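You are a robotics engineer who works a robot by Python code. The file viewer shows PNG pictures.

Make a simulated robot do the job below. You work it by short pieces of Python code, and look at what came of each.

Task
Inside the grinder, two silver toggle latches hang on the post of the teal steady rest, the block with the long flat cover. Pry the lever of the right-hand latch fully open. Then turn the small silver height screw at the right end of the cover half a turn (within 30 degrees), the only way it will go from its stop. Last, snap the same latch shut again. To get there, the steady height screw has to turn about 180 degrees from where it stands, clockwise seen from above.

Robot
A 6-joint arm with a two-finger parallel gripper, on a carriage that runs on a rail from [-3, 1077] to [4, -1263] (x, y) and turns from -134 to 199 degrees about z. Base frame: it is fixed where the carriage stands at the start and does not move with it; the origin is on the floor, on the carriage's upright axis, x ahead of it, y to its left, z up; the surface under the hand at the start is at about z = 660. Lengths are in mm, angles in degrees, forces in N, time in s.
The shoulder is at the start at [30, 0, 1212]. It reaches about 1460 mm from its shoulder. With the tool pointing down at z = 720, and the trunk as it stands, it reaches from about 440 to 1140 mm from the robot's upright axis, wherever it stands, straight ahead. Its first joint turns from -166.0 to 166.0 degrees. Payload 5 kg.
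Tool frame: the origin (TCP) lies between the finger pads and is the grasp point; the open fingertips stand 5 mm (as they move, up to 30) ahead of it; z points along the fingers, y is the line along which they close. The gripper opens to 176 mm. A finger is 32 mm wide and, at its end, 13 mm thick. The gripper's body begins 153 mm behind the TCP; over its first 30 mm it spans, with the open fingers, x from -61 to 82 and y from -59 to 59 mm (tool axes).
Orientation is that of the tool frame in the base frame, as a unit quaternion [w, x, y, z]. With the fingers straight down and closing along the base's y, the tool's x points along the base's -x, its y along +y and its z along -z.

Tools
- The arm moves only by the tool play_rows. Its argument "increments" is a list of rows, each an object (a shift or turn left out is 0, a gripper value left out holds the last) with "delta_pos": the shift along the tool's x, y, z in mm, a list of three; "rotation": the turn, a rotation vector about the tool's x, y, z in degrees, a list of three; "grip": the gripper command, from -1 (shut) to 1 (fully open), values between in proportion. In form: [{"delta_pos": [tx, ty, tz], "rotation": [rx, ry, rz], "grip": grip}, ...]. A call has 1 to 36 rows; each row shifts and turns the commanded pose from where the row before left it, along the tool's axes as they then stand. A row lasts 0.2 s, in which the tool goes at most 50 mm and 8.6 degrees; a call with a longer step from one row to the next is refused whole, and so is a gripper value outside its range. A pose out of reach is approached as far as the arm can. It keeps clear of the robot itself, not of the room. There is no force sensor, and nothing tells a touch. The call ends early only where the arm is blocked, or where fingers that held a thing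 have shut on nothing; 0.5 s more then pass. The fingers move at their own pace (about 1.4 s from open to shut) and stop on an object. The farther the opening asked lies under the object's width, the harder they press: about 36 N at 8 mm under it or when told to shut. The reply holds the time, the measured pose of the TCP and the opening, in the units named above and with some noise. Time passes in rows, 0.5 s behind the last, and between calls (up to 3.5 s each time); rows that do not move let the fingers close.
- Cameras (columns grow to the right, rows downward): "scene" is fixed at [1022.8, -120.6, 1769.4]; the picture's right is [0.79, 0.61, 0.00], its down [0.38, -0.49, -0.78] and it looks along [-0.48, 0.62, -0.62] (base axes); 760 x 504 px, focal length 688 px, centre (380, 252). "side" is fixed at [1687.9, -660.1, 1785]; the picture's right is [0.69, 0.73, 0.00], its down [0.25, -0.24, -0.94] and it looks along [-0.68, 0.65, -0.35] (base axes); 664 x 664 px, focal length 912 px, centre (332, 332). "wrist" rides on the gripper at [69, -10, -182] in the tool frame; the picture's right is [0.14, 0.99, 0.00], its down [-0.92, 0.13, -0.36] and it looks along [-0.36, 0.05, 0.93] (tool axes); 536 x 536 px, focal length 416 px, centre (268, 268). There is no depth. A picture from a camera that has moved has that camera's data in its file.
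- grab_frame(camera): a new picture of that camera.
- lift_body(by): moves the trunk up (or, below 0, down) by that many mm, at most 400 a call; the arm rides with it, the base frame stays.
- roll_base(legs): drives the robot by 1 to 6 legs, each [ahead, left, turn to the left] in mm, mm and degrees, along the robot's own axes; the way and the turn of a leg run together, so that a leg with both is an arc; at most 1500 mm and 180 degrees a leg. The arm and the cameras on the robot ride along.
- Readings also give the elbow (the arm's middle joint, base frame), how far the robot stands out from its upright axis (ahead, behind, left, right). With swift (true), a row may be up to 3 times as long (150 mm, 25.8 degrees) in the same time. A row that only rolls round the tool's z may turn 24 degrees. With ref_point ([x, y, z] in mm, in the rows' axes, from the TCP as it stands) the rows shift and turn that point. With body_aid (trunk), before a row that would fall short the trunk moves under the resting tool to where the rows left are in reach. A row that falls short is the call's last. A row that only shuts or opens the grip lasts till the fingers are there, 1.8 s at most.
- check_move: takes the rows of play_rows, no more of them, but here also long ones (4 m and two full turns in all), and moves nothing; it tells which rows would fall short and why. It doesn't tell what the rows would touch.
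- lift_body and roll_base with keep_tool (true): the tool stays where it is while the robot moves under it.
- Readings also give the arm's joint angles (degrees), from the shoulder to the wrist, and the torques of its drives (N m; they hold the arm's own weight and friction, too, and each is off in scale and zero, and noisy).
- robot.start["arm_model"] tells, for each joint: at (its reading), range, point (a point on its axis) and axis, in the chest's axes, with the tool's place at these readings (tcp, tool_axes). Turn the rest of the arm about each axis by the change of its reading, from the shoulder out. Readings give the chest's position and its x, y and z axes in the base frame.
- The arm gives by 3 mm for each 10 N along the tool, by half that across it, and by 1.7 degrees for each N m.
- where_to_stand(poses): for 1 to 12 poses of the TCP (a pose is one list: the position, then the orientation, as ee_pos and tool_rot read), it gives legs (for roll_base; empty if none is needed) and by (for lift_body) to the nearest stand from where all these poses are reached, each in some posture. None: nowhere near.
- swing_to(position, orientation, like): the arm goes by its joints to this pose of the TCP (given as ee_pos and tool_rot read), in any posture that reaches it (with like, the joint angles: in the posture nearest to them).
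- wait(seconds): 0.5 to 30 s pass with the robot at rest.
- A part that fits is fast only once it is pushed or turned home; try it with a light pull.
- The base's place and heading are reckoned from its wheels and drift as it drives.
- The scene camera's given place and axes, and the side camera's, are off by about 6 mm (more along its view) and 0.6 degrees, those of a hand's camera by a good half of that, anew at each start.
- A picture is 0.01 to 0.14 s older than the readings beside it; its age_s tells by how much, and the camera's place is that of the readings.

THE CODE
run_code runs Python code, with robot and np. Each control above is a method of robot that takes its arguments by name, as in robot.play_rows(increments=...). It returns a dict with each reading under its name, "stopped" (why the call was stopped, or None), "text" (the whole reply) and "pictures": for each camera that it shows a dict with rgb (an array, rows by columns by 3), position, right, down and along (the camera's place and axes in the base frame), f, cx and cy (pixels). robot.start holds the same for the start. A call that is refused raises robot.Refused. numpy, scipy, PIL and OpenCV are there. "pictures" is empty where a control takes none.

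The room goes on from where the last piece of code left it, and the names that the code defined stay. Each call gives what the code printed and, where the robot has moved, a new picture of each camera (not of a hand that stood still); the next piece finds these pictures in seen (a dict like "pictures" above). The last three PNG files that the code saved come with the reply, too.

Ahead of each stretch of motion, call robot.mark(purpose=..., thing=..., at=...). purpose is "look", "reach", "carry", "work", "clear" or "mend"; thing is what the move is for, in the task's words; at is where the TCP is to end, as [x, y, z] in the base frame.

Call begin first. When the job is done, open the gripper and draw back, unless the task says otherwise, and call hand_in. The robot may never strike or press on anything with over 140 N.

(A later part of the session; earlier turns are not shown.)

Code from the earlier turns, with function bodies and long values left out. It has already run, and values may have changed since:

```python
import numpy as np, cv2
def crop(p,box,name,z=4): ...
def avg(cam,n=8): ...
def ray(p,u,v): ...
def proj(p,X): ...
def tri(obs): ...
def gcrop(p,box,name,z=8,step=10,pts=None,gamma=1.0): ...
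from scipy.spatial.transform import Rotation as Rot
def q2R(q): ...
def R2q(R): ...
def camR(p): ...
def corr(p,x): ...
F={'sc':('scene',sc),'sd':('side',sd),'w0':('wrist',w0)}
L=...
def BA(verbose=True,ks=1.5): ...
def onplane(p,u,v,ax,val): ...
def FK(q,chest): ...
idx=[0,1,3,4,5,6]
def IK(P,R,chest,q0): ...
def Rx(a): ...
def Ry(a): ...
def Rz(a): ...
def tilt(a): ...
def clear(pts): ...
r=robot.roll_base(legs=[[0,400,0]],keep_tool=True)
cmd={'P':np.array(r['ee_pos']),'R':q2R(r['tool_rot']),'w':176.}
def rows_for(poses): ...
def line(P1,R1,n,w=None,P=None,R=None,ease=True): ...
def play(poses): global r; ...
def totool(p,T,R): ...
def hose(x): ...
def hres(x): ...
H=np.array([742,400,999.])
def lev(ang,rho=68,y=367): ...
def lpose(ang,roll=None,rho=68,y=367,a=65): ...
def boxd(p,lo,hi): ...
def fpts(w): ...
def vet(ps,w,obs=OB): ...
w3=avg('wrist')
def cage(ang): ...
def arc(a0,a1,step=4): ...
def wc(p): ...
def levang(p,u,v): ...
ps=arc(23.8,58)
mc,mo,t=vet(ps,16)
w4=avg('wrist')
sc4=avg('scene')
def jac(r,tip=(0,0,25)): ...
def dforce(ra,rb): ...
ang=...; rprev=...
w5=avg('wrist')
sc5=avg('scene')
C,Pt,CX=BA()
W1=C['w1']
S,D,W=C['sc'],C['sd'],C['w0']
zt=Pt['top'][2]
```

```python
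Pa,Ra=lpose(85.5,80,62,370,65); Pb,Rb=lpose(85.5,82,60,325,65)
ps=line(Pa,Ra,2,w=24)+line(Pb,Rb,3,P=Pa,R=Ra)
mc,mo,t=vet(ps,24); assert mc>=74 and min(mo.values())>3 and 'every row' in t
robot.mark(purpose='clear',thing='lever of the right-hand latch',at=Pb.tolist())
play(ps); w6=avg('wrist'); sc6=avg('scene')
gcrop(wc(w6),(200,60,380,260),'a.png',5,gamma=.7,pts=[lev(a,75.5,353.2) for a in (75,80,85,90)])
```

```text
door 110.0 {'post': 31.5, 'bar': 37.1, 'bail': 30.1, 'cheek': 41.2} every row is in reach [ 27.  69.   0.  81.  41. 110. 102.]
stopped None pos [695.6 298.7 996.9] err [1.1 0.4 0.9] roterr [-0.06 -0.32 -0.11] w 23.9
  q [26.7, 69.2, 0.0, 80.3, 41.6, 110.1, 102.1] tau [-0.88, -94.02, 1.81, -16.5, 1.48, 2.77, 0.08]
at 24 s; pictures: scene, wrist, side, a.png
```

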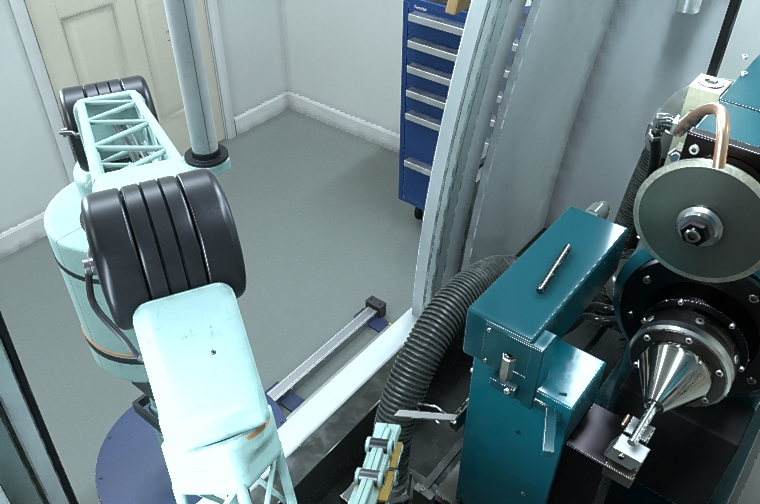

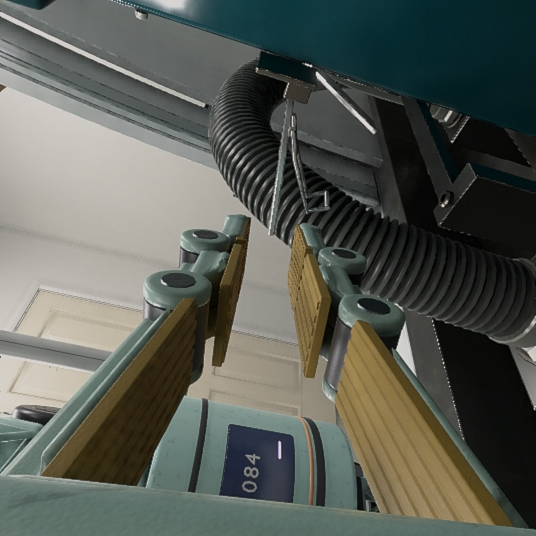

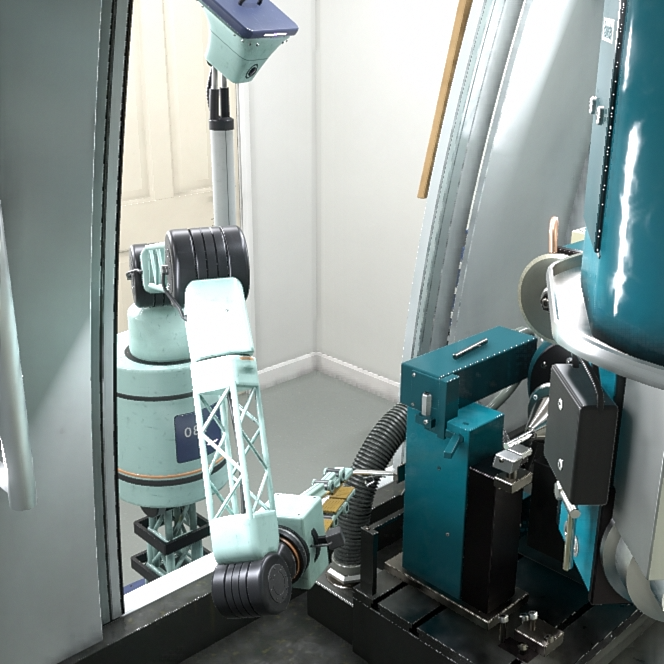

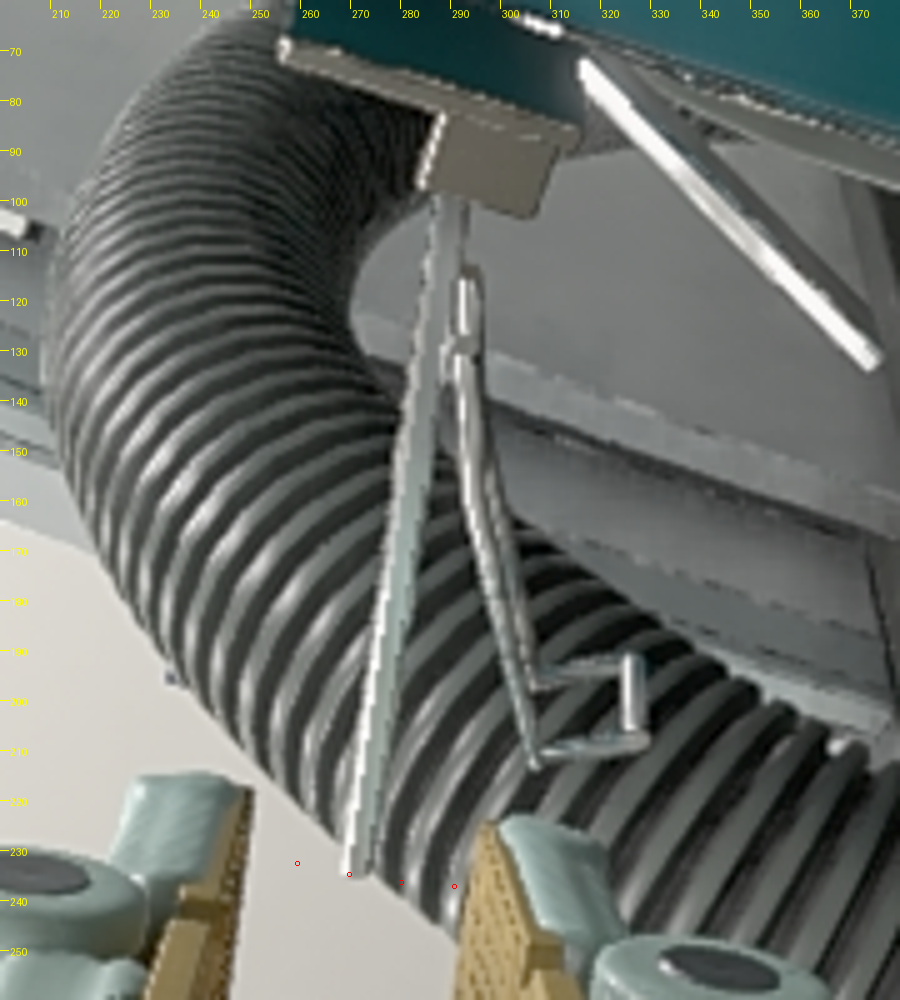

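```python
a_=np.radians(55); Rs=np.array([[1,0,0],[0,-np.cos(a_),-np.sin(a_)],[0,np.sin(a_),-np.cos(a_)]]).T
WS=90; E=np.array([0,WS/2,28.3])
def spose(x,y,z): return np.array([x,y,z])-Rs@E
def bez(ctrl,R1,n,w=None):
    pts=np.array([cmd['P']]+list(ctrl),float); rv=Rot.from_matrix(cmd['R'].T@R1).as_rotvec()
    v=np.ones(n);v[0]=v[-1]=.5;ts=np.cumsum(v)/v.sum();out=[]
    for t in ts:
        p=pts.copy()
        while len(p)>1:p=p[:-1]*(1-t)+p[1:]*t
        out.append((p[0],cmd['R']@Rot.from_rotvec(rv*t).as_matrix(),w))
    return out
OB2={'cover':([738,391,1140],[843,660,1212]),'tower':([750,395,820],[893,490,1140]),'screw':([794,381.5,1139],[812,392,1179]),'brk':([789,374,1125],[823,392,1140]),'tl':([860,340,1108],[897,396,1126]),'lever':([665,353,988],[742,410,1002]),'pin':([775,465,1212],[800,575,1225])}
Pp=spose(816.3,371,1162)
ps=bez([spose(790,300,1170),Pp],Rs,10,w=WS)
mc,mo,t=vet(ps,WS,OB2); assert mc>=74 and min(mo.values())>5 and 'every row' in t
robot.mark(purpose='reach',thing='steady height screw',at=Pp.tolist())
play(ps); w7=avg('wrist'); sc7=avg('scene'); sd7=avg('side'); r7=r
gcrop(w7,(290,130,440,300),'a.png',6,gamma=.8)
gcrop(sc7,(450,295,560,415),'b.png',8,gamma=.8)
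gcrop(sd7,(385,355,475,445),'c.png',10,gamma=.8)
```

```text
door 106.0 {'cover': 16.7, 'tower': 31.1, 'screw': 9.5, 'brk': 14.3, 'tl': 37.1, 'lever': 24.6, 'pin': 39.7} every row is in reach [ 21.  40.   0.  90.  51.  81. 136.]
stopped None pos [ 816.5  374.2 1215.7] err [0.2 0.6 0.6] roterr [0.03 0.1  0.31] w 89.5
  q [20.8, 40.5, 0.0, 89.8, 50.7, 81.6, 136.1] tau [-2.62, -82.8, 1.49, -24.97, 2.53, 1.87, 0.12]
at 27 s; pictures: scene, wrist, side, a.png, b.png, c.png
```

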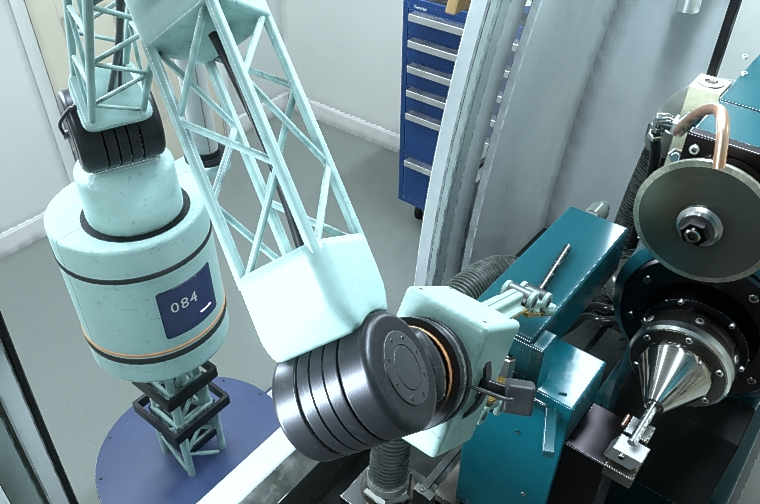

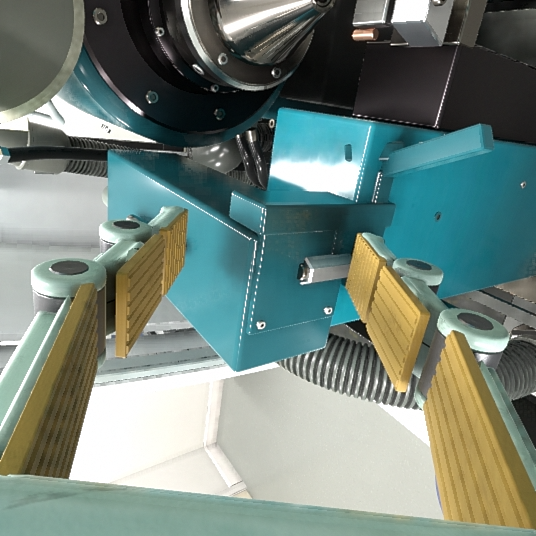

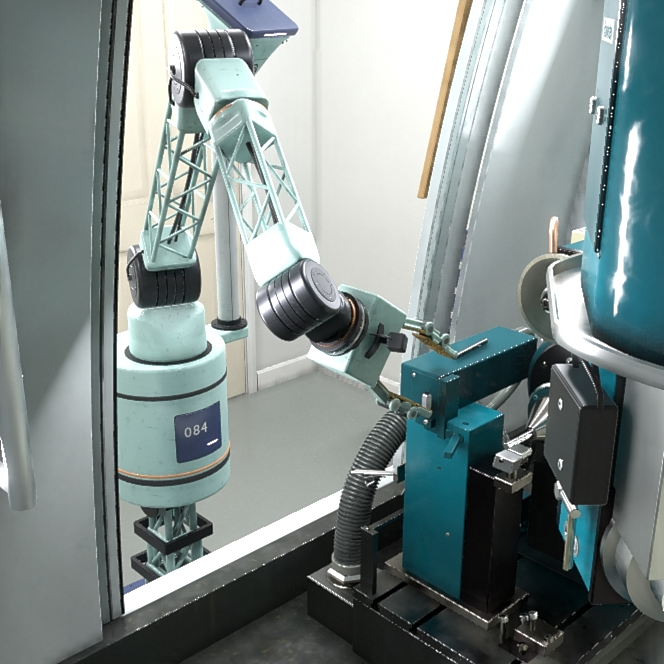

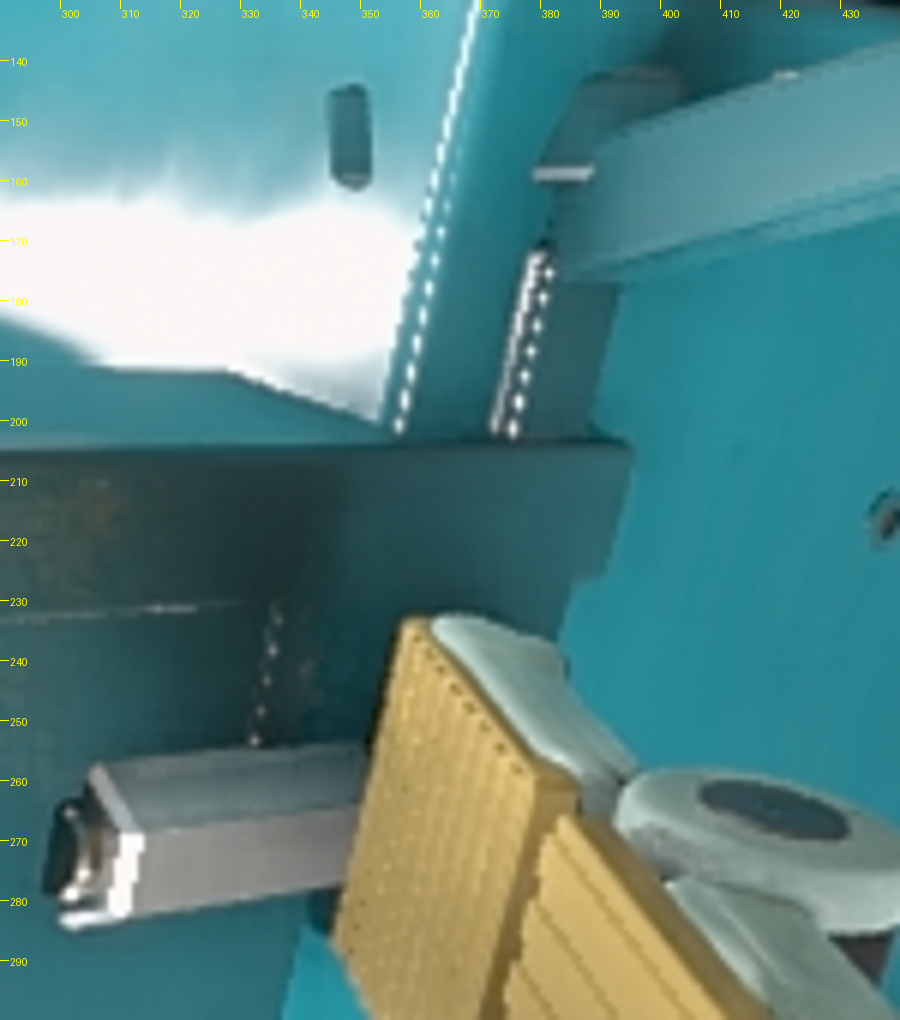

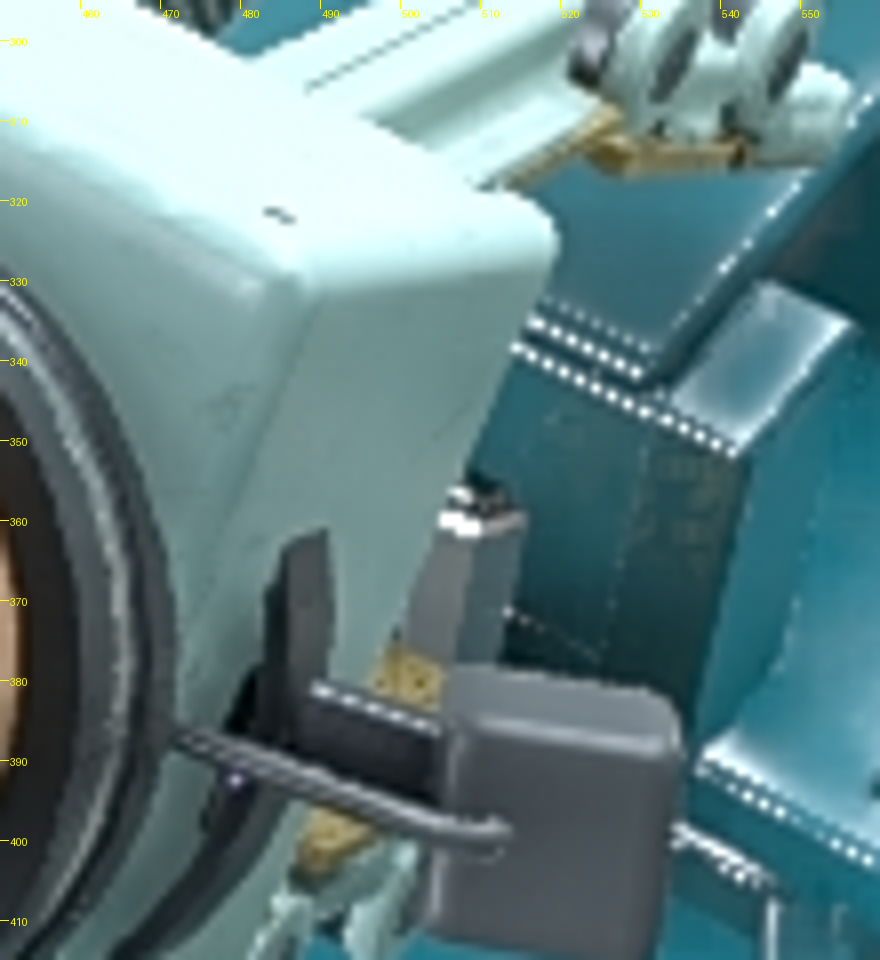

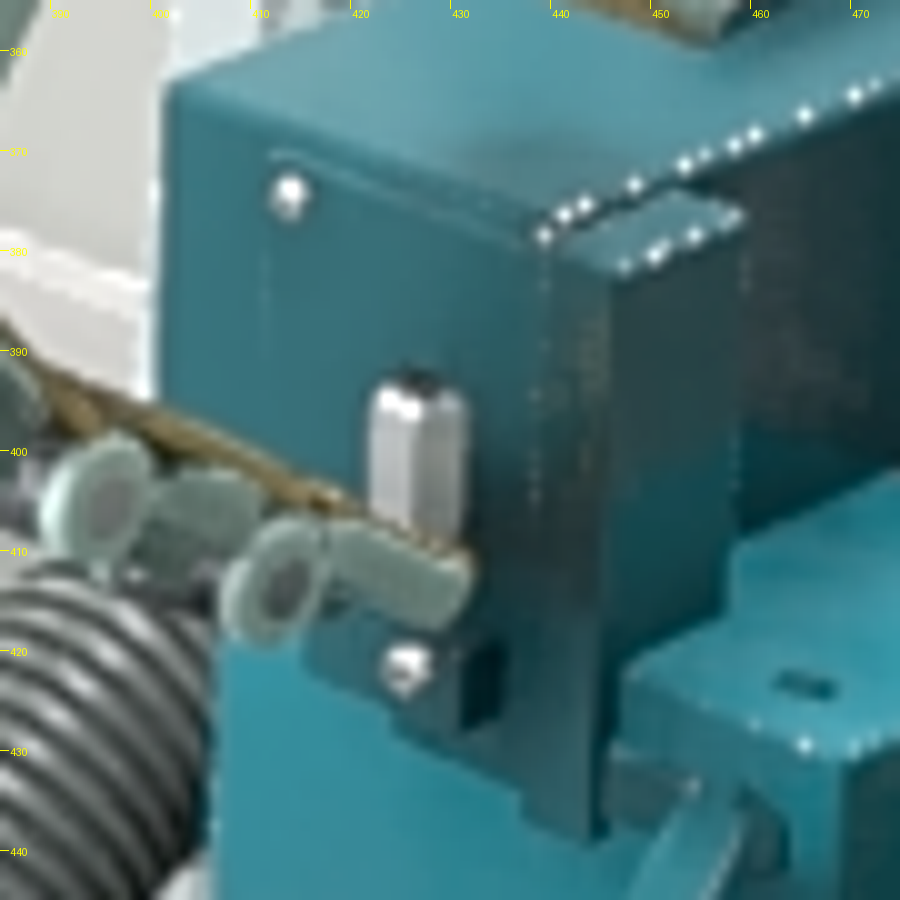

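```python
F['w7']=('wrist',w7)
gcrop(w7,(240,235,370,345),'a.png',8,gamma=.8)
L['S1']['w7']=(261.5,325);L['S2']['w7']=(328,311);L['p1']['w7']=(437.5,216.7);L['p2']['w7']=(522.5,185)
L['v1']={'w1':(436.5,176.5),'w7':(311.7,283.2)};L['v2']={'w1':(449.5,178),'w7':(314,269)};L['v3']={'w1':(455,167.5),'w7':(307,257.2)}
C,Pt,CX=BA();S,D=C['sc'],C['sd'];W7=C['w7']
print('pad +x corner',tri([(W7,357,232.7),(D,432,410.3)]),'-x corner',tri([(W7,345.3,286),(S,498.5,375.3)]))
T7,R7=np.array(r7['ee_pos']),q2R(r7['tool_rot'])
print([ (T7+R7@[x,44.75,28.3]).round(1) for x in(16,-16)],[proj(W7,T7+R7@[x,44.75,28.3]).round(1) for x in(16,-16)])
```

```text
[[-0.62 -0.4  -0.6  -4.61 -1.56 -6.58]
 [ 0.19 -0.09 -0.19  0.79 -1.14  9.8 ]
 [ 0.07 -0.13 -0.32 -0.07 -0.62 -3.92]]
S1 [ 773.4  390.8 1201.7] {'sc': [-0.1, 0.1], 'sd': [-0.3, 0.7], 'w0': [-0.2, -0.1], 'w1': [0.1, -0.3], 'w7': [-0.0, -0.0]}
S2 [ 773.4  390.7 1150.1] {'sc': [-0.3, -0.1], 'sd': [-0.0, -0.2], 'w0': [-0.4, -0.6], 'w1': [0.2, -0.5], 'w7': [0.3, -0.2]}
S3 [ 813.6  378.1 1134.8] {'sc': [0.1, 0.0], 'sd': [-0.0, 0.1], 'w0': [-0.3, -0.0], 'w1': [-0.0, -0.2]}
top [ 803.6  390.6 1178.7] {'sc': [0.1, -0.9], 'sd': [0.3, -0.1], 'w0': [0.2, 0.0], 'w1': [-0.1, 0.6]}
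c1 [ 740.5  396.2 1211. ] {'sc': [-0.4, 0.5], 'sd': [-0.6, -0.2], 'w0': [0.6, 2.2], 'w1': [-0.0, -0.1]}
c2 [ 824.6  395.7 1212.2] {'sc': [0.0, 0.4], 'sd': [0.9, -1.8], 'w0': [-0.1, -0.7]}
c3 [ 841.2  392.1 1209.3] {'sc': [0.4, -0.1], 'sd': [-0.1, 0.0], 'w0': [-0.2, -0.4]}
pin1 [ 793.7  470.6 1219.4] {'sc': [-0.4, 0.1], 'sd': [0.1, 0.0], 'w0': [0.2, 0.3]}
pin2 [ 781.5  570.9 1217.8] {'sc': [0.2, -0.3], 'sd': [-0.8, 0.5], 'w0': [0.1, 0.1]}
tl [ 888.7  344.4 1120.6] {'sd': [-0.1, 0.2], 'w0': [0.1, 0.3], 'sc': [-0.1, -0.1]}
bolt [742.8 320.8 927.7] {'sc': [-0.5, 0.1], 'sd': [0.7, -0.1], 'w1': [0.0, -0.0]}
tipL [708.5 448.6 931. ] {'w0': [0.0, 0.1], 'w1': [-0.1, 0.0]}
hL [ 742.5  473.8 1007.9] {'w0': [0.0, 0.6], 'w1': [-0.3, 0.0]}
b1 [ 747.3  413.5 1093.7] {'w0': [-0.1, -0.3], 'w1': [0.0, -0.0], 'sc': [0.2, -0.0]}
b2 [ 746.9  439.6 1093.5] {'w0': [0.0, -0.6], 'w1': [0.3, -0.0]}
tipn [711.7 353.8 929.7] {'w0': [-0.0, 0.5], 'w1': [0.3, -0.1], 'w2': [-0.8, 0.1], 'sc': [0.1, 0.1], 'sd': [0.2, -0.3], 'w3': [0.1, 0.1]}
tipLn [709.4 441.7 930.5] {'w0': [-0.4, 0.0], 'w1': [0.5, -0.3], 'w2': [-0.4, 0.9], 'w3': [-0.1, 0.1], 'w4': [-0.1, -0.7]}
p1 [ 830.6  396.8 1050.3] {'sc': [0.1, -0.2], 'sd': [-0.1, -0.1], 'w1': [0.0, 0.1], 'w2': [0.1, 0.1], 'w7': [-0.2, 0.1]}
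p2 [856.  396.4 935. ] {'sc': [0.4, 0.2], 'sd': [-0.1, 0.2], 'w2': [-0.1, -0.2], 'w3': [-0.2, -0.3], 'w7': [0.7, 0.1]}
ck1 [ 738.3  386.6 1006.5] {'w2': [0.3, 0.3], 'w3': [-0.2, 0.3], 'w4': [-0.7, -0.4], 'w5': [0.1, -0.2]}
ck2 [738.3 386.8 993.3] {'w2': [-0.3, -0.2], 'w3': [0.4, -0.5], 'w4': [0.5, 0.1], 'w5': [0.0, 0.9]}
v1 [ 799.5  383.3 1176.6] {'w1': [0.0, -0.1], 'w7': [0.0, 0.0]}
v2 [ 808.   383.8 1176.5] {'w1': [0.1, -0.1], 'w7': [0.1, 0.1]}
v3 [ 811.9  392.1 1175.9] {'w1': [-0.1, 0.2], 'w7': [-0.2, -0.1]}
{'sc': [0.1, 0.1], 'sd': [0.1, -0.0], 'w0': [0.2, 0.4]}
{'sc': [-0.7, 0.2], 'sd': [-0.1, 0.3], 'w0': [-0.9, 0.4]}
{'sc': [0.7, -0.6], 'sd': [0.8, 0.1], 'w0': [-0.2, 1.2]}
{'w0': [-0.0, 0.8]}
pad +x corner (array([ 833.7,  368.7, 1165.8]), [[0.0, 0.0], [0.0, -0.0]]) -x corner (array([ 808.2,  359.9, 1175.5]), [[0.1, 0.0], [0.0, -0.0]])
[array([ 832.4,  371.8, 1162.8]), array([ 800.4,  371.7, 1162.8])] [array([356.3, 232.9]), array([343.9, 287.2])]
at 27 s; pictures: a.png
```

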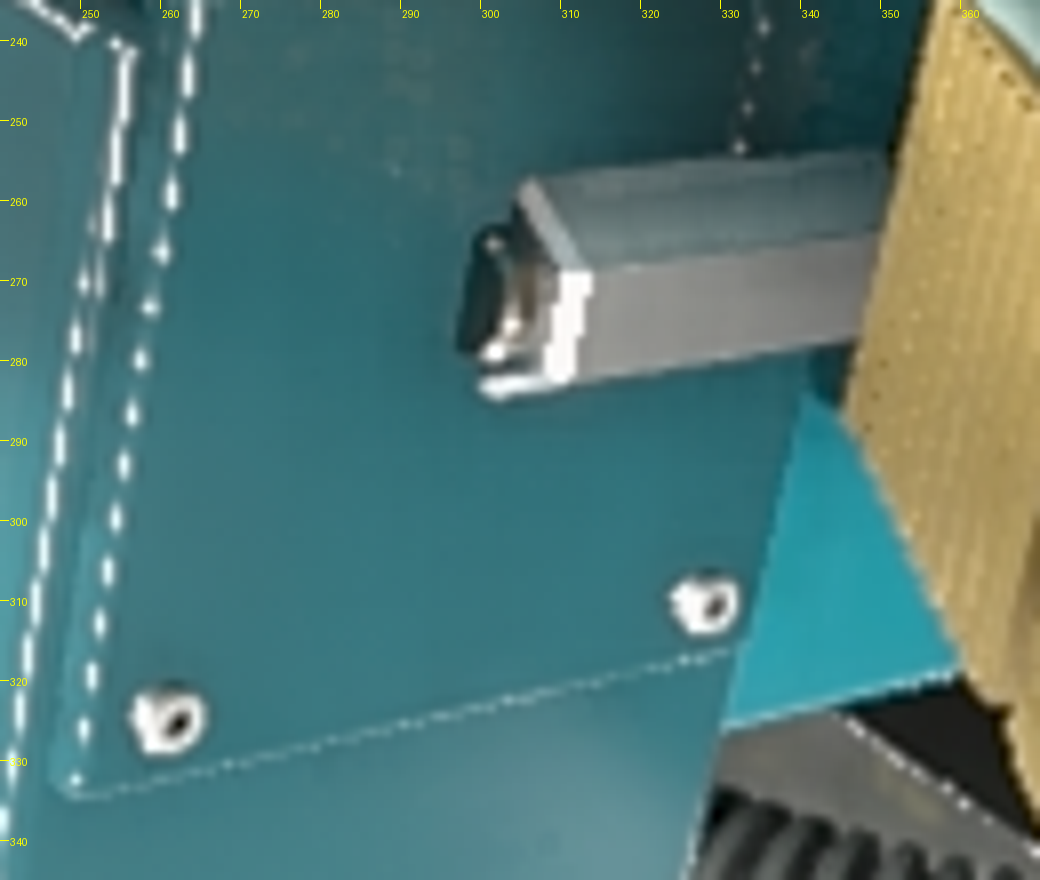

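```python
SC=np.array([803.3,391.2])
a_=np.radians(48); Rs=np.array([[1,0,0],[0,-np.cos(a_),-np.sin(a_)],[0,np.sin(a_),-np.cos(a_)]]).T
WS=100; E=np.array([0,WS/2,27.3])
Pc=spose(815.3,380,1161.5); Pd=spose(815.3,389.5,1161)
ps=line(Pc,Rs,3,w=WS)
mc,mo,t=vet(ps[1:],WS,OB2); assert mo['cover']>5 and mo['brk']>5 and 'every row' in t
ps+=line(Pd,Rs,3,P=Pc,R=Rs)
robot.mark(purpose='reach',thing='steady height screw',at=Pd.tolist())
play(ps); r8=r; print('dF',dforce(r7,r).round(1))
def hexpts(ph,z=1176.4): return [[SC[0]+8.6*np.cos(np.radians(ph+60*k)),SC[1]+8.6*np.sin(np.radians(ph+60*k)),z] for k in range(6)]
def look(ph=4):
    w=wc(avg('wrist')); s_=avg('side')
    gcrop(w,(235,200,385,345),'a.png',7,gamma=.8,pts=hexpts(ph)+[Pt['S1'],Pt['S2']])
    gcrop(s_,(400,375,460,435),'b.png',12,gamma=.8)
    return w
w8=look()
```

```text
door 188.0 {'cover': 9.4, 'tower': 23.3, 'screw': 0.0, 'brk': 10.2, 'tl': 36.5, 'lever': 157.9, 'pin': 18.6} every row is in reach [ 18.  38.   0.  91.  47.  76. 140.]
stopped None pos [ 814.9  398.2 1216.1] err [-0.4 -4.5 -0.3] roterr [-0.35 -0.09  0.21] w 100.6
  q [17.4, 37.3, 0.0, 91.5, 46.7, 75.5, 140.0] tau [-10.76, -79.4, 0.83, -26.88, 4.67, 2.17, 0.02]
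dF [ 3.6  9.2 -1.2]
at 28 s; pictures: scene, wrist, side, a.png, b.png
```

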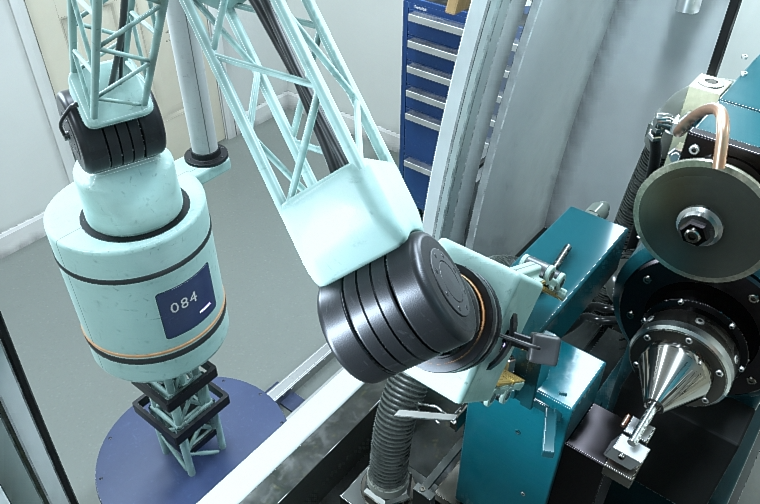

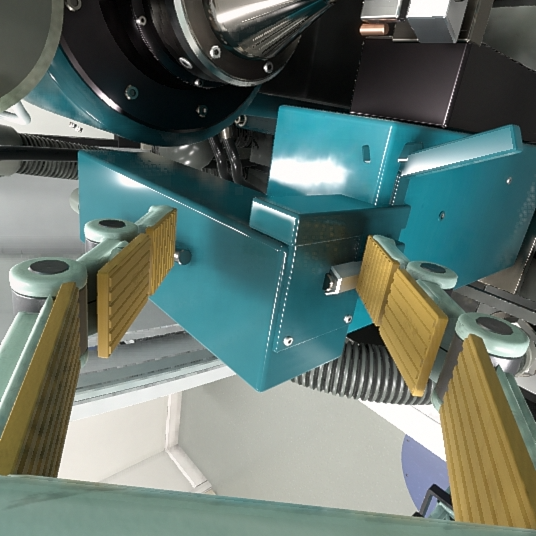

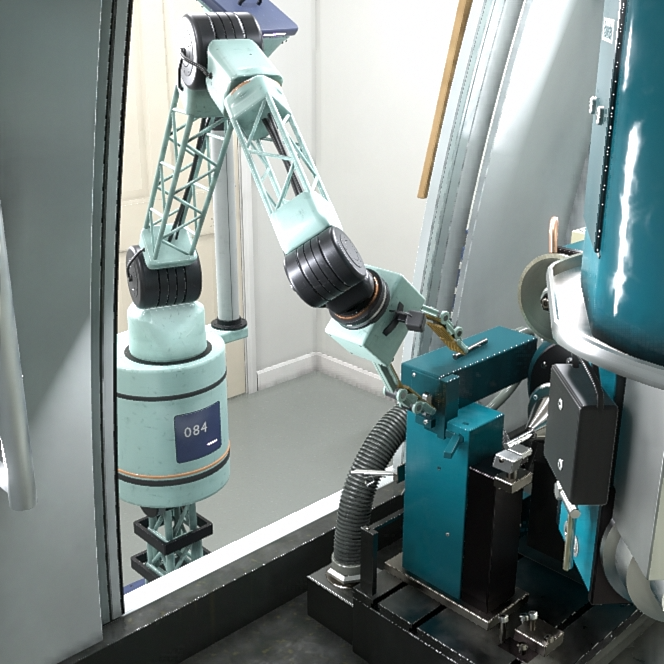

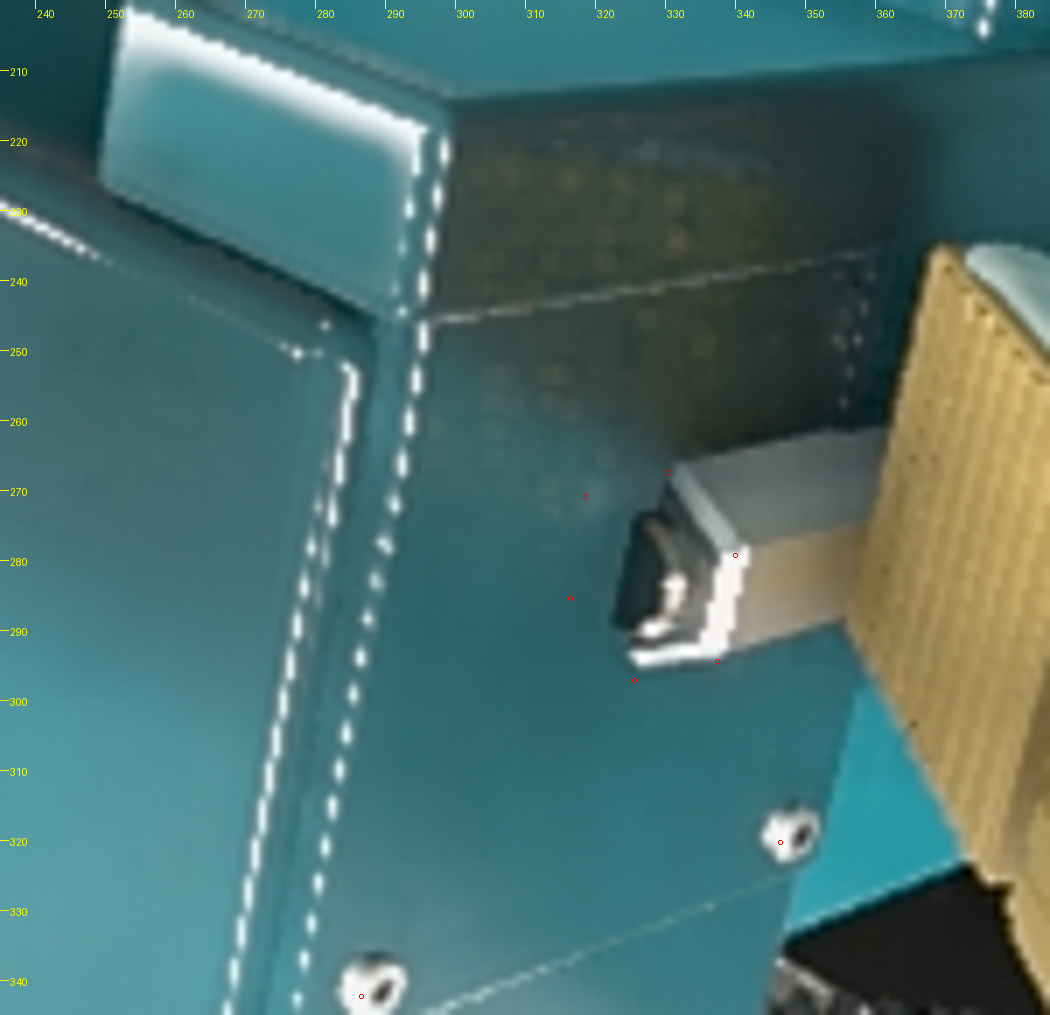

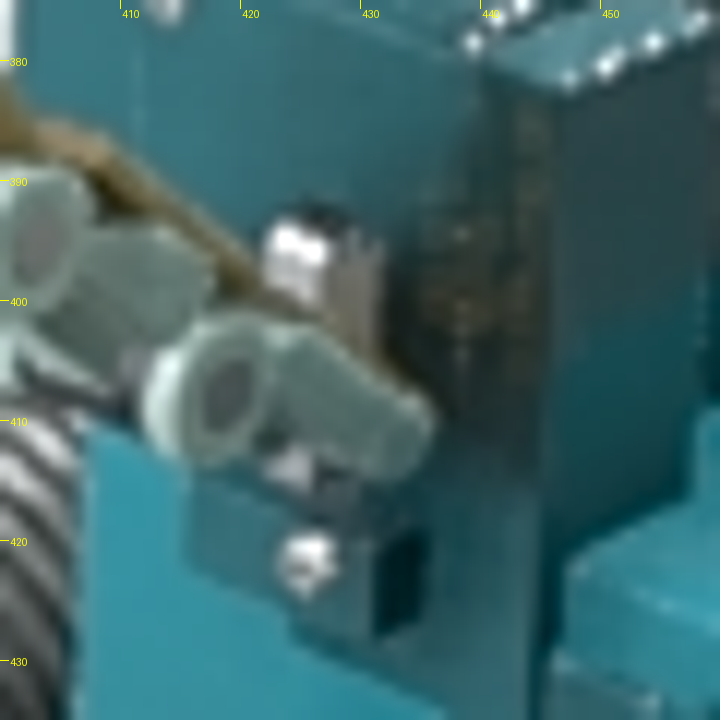

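```python
robot.mark(purpose='work',thing='steady height screw',at=spose(788.5,391,1161).tolist())
play(line(spose(809.3,391,1161),Rs,3)); print('dF',dforce(r7,r).round(1))
w9=look(4-35)
```

```text
stopped None pos [ 810.9  399.3 1217.4] err [ 1.6 -4.9  1. ] roterr [-1.08 -0.91  0.35] w 100.8
  q [17.4, 36.6, 0.0, 92.5, 46.5, 74.5, 139.2] tau [-12.83, -77.34, 1.57, -20.58, 3.26, 3.92, 0.57]
dF [-2.8 13.1 -5. ]
at 29 s; pictures: scene, wrist, side, a.png, b.png
```

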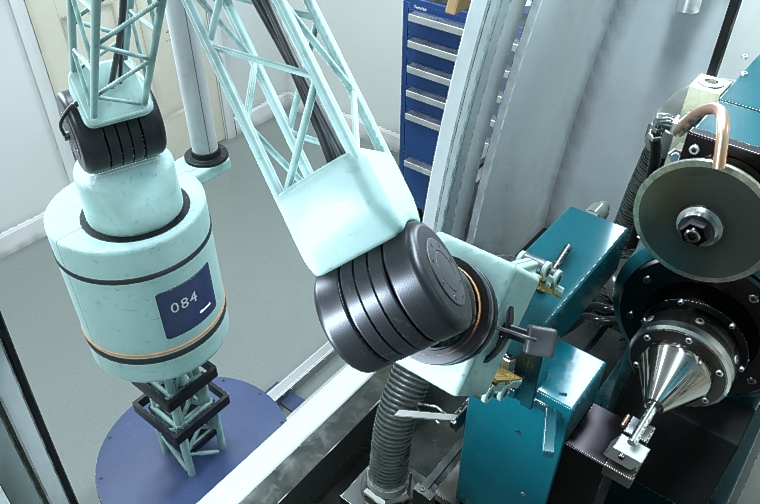

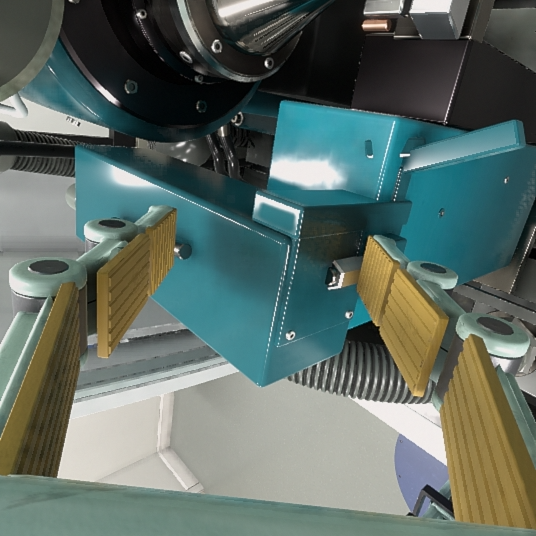

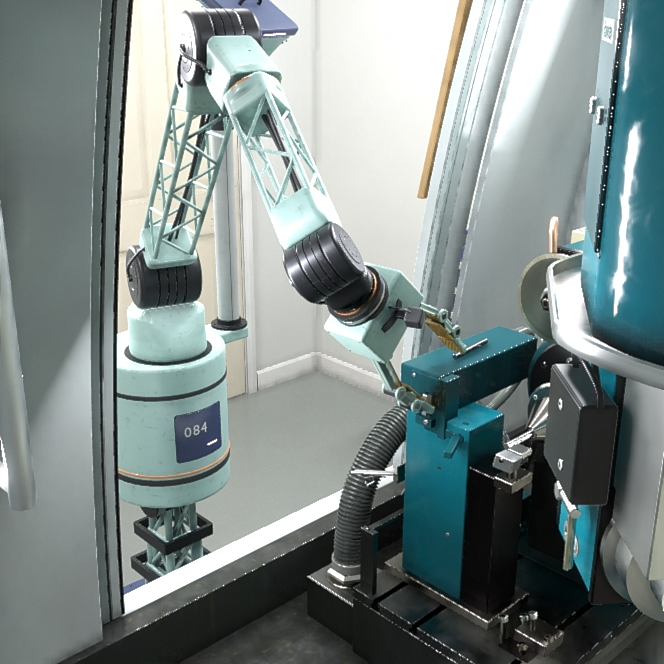

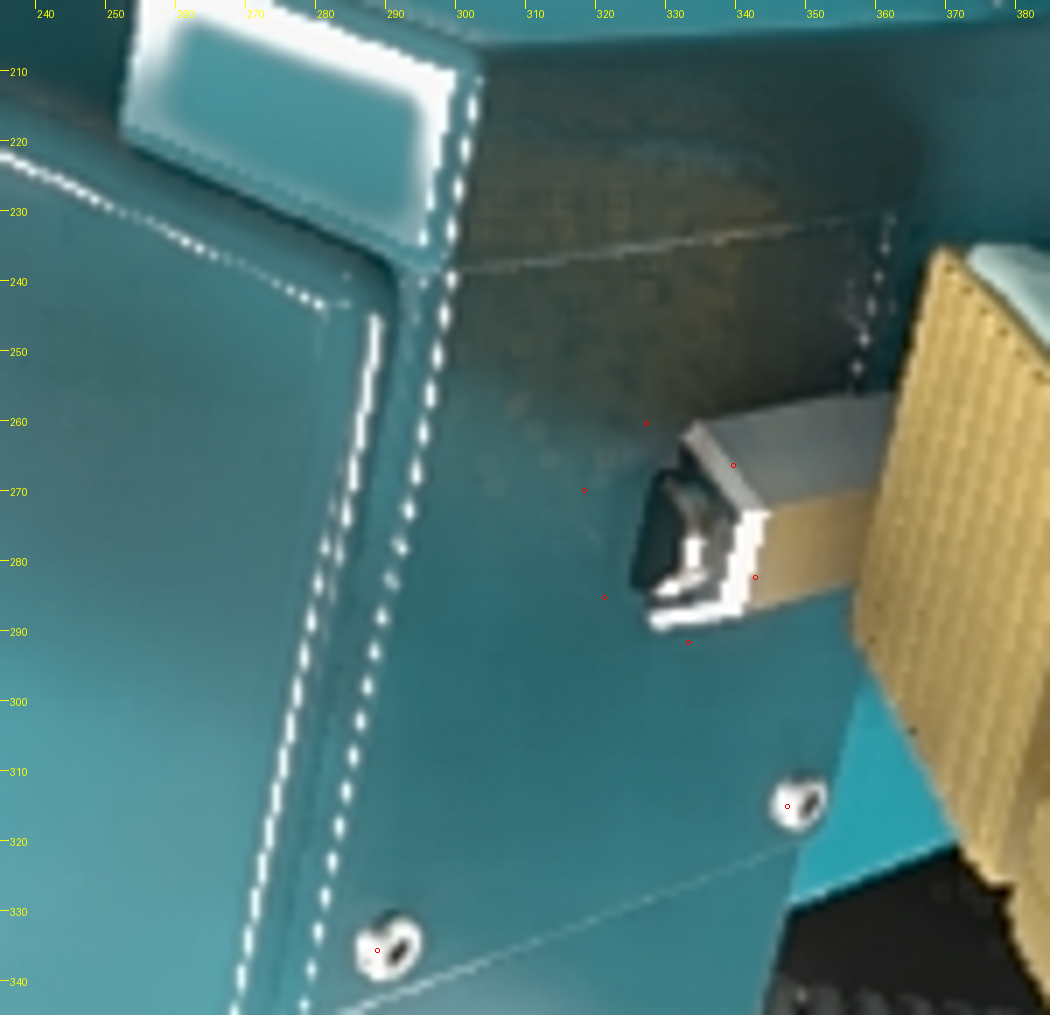

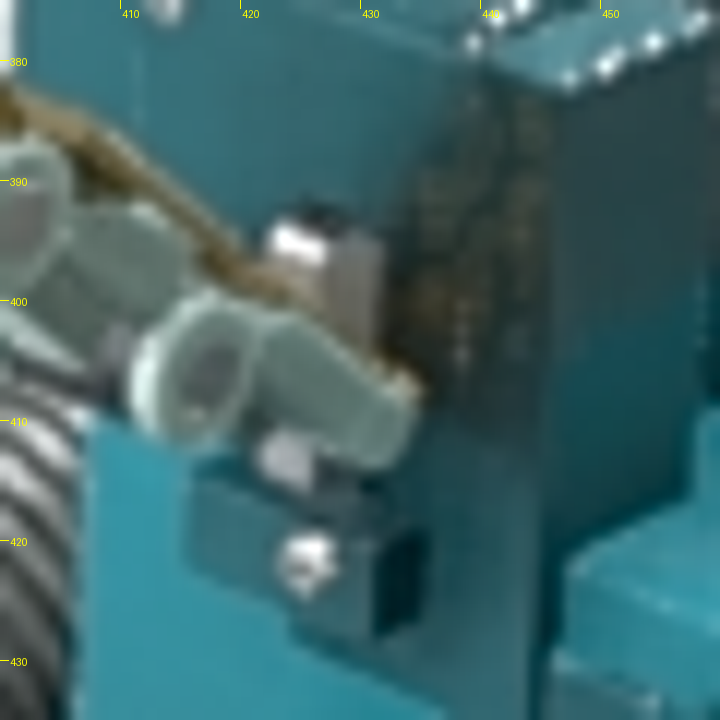

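```python
from scipy.ndimage import map_coordinates
def profile(w,z0=1168,z1=1174.5):
    c=np.r_[SC,1172]; v=c-w['position']; v[2]=0; v/=np.linalg.norm(v); t=np.array([v[1],-v[0],0])
    ss=np.arange(-13,13,.05); out=[]
    for z in np.linspace(z0,z1,14):
        X=np.r_[SC,z]+ss[:,None]*t-np.sqrt(np.maximum(0,8.3**2-ss**2))[:,None]*v
        uv=proj(w,X)-.5
        out.append([map_coordinates(w['rgb'][...,k].astype(float),[uv[:,1],uv[:,0]],order=3) for k in range(3)])
    pr=np.mean(out,0); g=np.linalg.norm(np.gradient(pr,axis=1),axis=0)
    from scipy.signal import find_peaks
    pk,_=find_peaks(g,height=.35,distance=20)
    return [(round(ss[i],2),round(g[i],1)) for i in pk],round(np.degrees(np.arctan2(t[1],t[0])),1)
for w in (W7,w8,w9):
    pk,ta=profile(w); print(ta,[(float(a),float(b)) for a,b in pk])
r9=r
def wrench(ra,rb):
    q=rb['joint angles'];ch=np.array(rb['chest position']);return jac(rb,E).round(3),(np.array(rb['joint torques'])-ra['joint torques'])[idx]
print(*wrench(r7,r8),sep='\n');print(wrench(r7,r9)[1])
for rr in (r7,r8,r9): print(np.array(rr['ee_pos'])+q2R(rr['tool_rot'])@[0,rr['grip_width']/2,27.3])
```

```text
27.7 [(-10.55, 0.4), (-7.9, 1.4), (-6.9, 7.8), (0.85, 4.4), (2.95, 1.0), (4.95, 0.8), (5.95, 0.9), (7.9, 3.7), (9.0, 0.5)]
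34.0 [(-8.35, 0.7), (-7.0, 8.2), (-4.35, 0.6), (0.35, 4.3), (4.8, 0.6), (7.8, 4.3)]
32.7 [(-8.4, 1.5), (-7.3, 6.1), (-5.5, 0.5), (0.0, 4.9), (3.9, 0.5), (6.05, 0.6), (7.7, 5.9)]
[[-0.014 -0.787 -0.   ]
 [-0.048  0.015 -0.755]
 [-0.515  0.161 -0.325]
 [ 0.211  0.208  0.173]
 [-0.277  0.179  0.149]
 [-0.05  -0.    -0.   ]]
[-8.14  3.4  -1.91  2.14  0.3  -0.1 ]
[-10.21   5.46   4.39   0.73   2.05   0.45]
[ 816.42877994  370.91896536 1163.38286859]
[ 815.03991894  384.48708675 1160.53637491]
[ 811.86594978  384.8226721  1161.94800348]
at 29 s; pictures: none, as the robot has not moved
```

```python
AX=np.r_[SC,0]
def epose(psi,sx,dy,z=1161):
    # pad edge centre: sx along the pad, dy = commanded offset from the axis along the pad's normal
    R=Rz(psi)@Rs; return AX+Rz(psi)@[sx,dy,z]-R@E,R,None
def epos(r): 
    R=q2R(r['tool_rot']); X=np.array(r['ee_pos'])+R@[0,r['grip_width']/2,27.3]; psi=np.degrees(np.arctan2(R[1,0],R[0,0]))
    return round(psi,1),(Rz(-psi)@(X-AX)).round(1)
print(epos(r))
ps=[epose(p,6.5,d) for p,d in [(-1,1.5),(-4,2.8),(-8,2.8),(-12,2.8),(-16,2.8),(-18,2.8)]]
mc,mo,t=vet(ps,WS,OB2); assert mc>90 and mo['brk']>5 and mo['pin']>8 and 'every row' in t
play(ps); r10=r; print(epos(r),'dF',dforce(r7,r).round(1))
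w10=look(-18); print(profile(w10))
```

```text
(np.float64(0.4), array([   8.5,   -6.4, 1161.9]))
door 201.0 {'cover': 0.0, 'tower': 11.0, 'screw': 0.0, 'brk': 9.9, 'tl': 41.8, 'lever': 156.4, 'pin': 9.1} every row is in reach [ 18.  32.   0. 103.  58.  62. 143.]
stopped None pos [ 814.9  396.6 1215.7] err [ 0.5 -7.8 -0.7] roterr [-1.61 -0.64  0.48] w 101.4
  q [18.1, 31.4, 0.0, 102.9, 56.2, 61.0, 143.5] tau [-18.83, -71.14, 0.74, -19.59, 4.67, 4.99, 0.3]
(np.float64(-17.5), array([  10.5,   -6.3, 1160.1])) dF [ 4.6 23.7 -8.8]
([(np.float64(-8.95), np.float64(0.9)), (np.float64(-7.95), np.float64(8.8)), (np.float64(-5.95), np.float64(2.6)), (np.float64(2.25), np.float64(6.0)), (np.float64(5.05), np.float64(0.4)), (np.float64(6.95), np.float64(0.4)), (np.float64(8.35), np.float64(3.9))], np.float64(15.5))
at 31 s; pictures: scene, wrist, side, a.png, b.png
```

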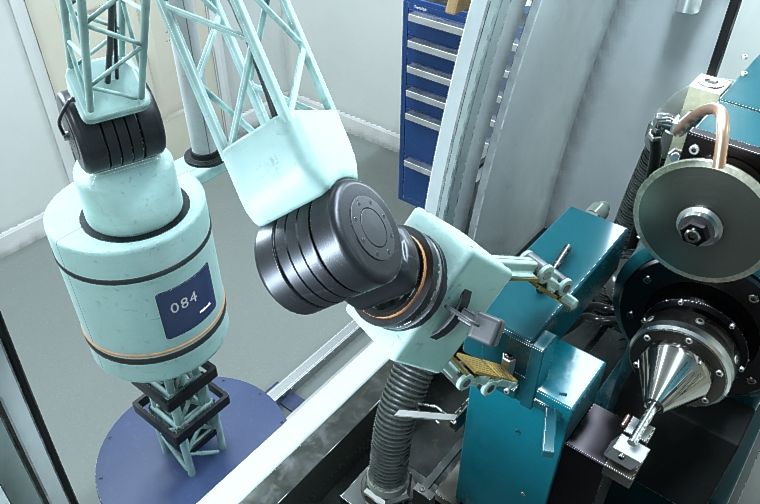

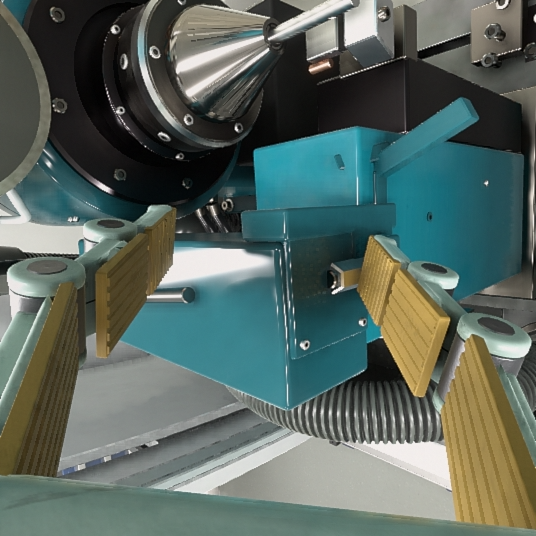

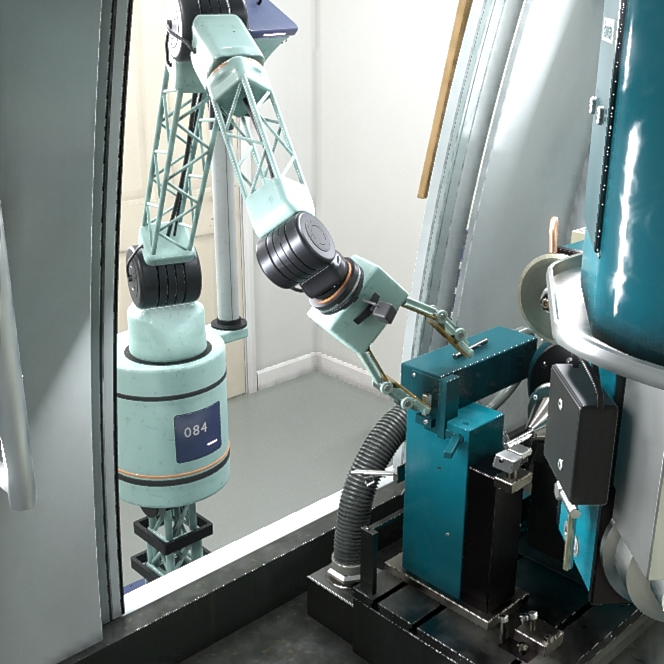

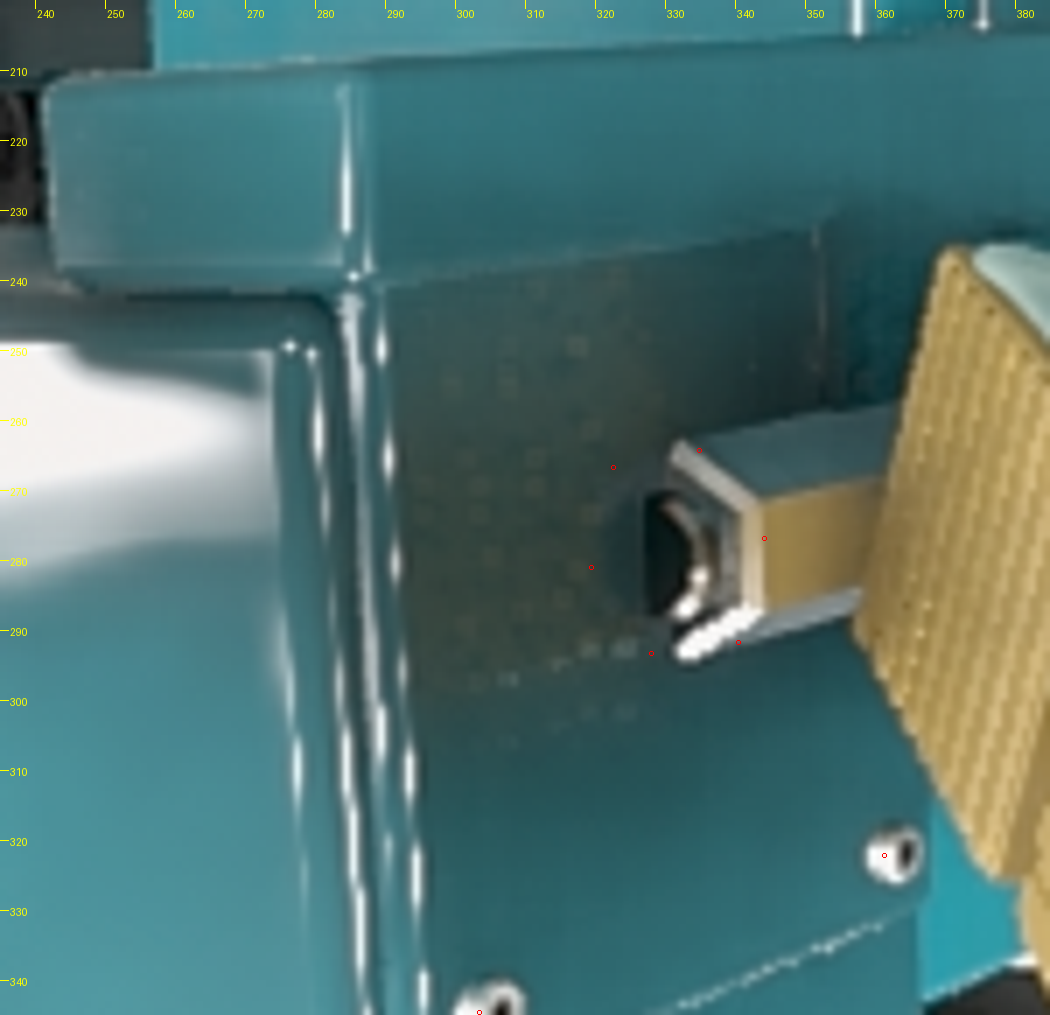

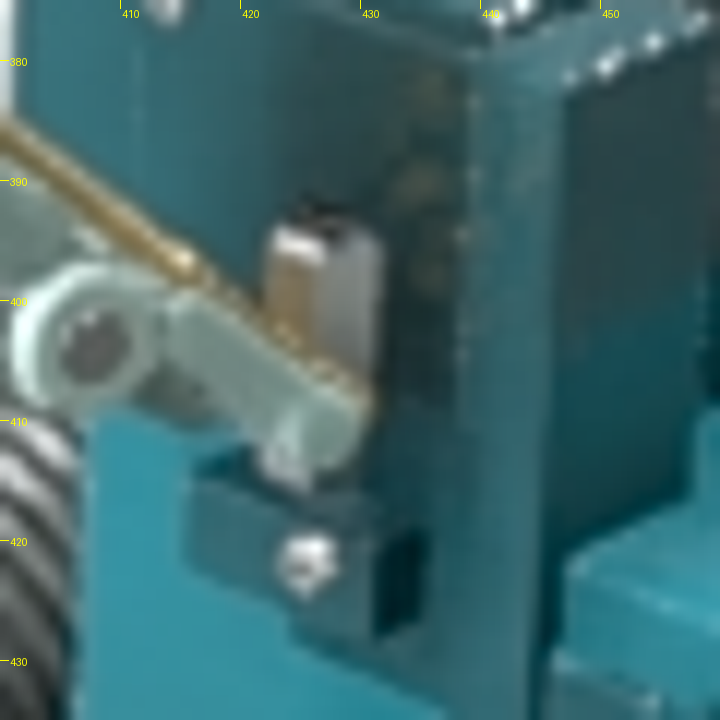

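```python
ps=[epose(-18,sx,d) for sx,d in [(5.5,5),(3.5,6.5),(1,6.5),(-1.5,6.5),(-3.5,6.5)]]
play(ps); r11=r; print(epos(r),'dF',(Rz(18)@dforce(r7,r)).round(1))
w11=look(0); print(profile(w11))
```

```text
stopped None pos [ 807.4  401.2 1218.7] err [ 1.4 -9.8  2.3] roterr [-2.64 -0.85  0.18] w 102.4
  q [17.7, 30.4, 0.0, 104.3, 56.1, 59.6, 143.3] tau [-25.84, -67.35, 0.84, -16.08, 4.84, 6.75, 0.68]
(np.float64(-17.8), array([   2.4,   -5.4, 1163. ])) dF [ -6.2  33.  -13.5]
([(np.float64(-8.25), np.float64(2.6)), (np.float64(-6.8), np.float64(8.3)), (np.float64(-5.3), np.float64(2.5)), (np.float64(3.0), np.float64(2.8)), (np.float64(4.3), np.float64(0.4)), (np.float64(6.1), np.float64(0.6)), (np.float64(7.1), np.float64(0.4)), (np.float64(8.25), np.float64(5.9)), (np.float64(9.25), np.float64(5.4)), (np.float64(12.55), np.float64(0.4))], np.float64(12.9))
at 32 s; pictures: scene, wrist, side, a.png, b.png
```

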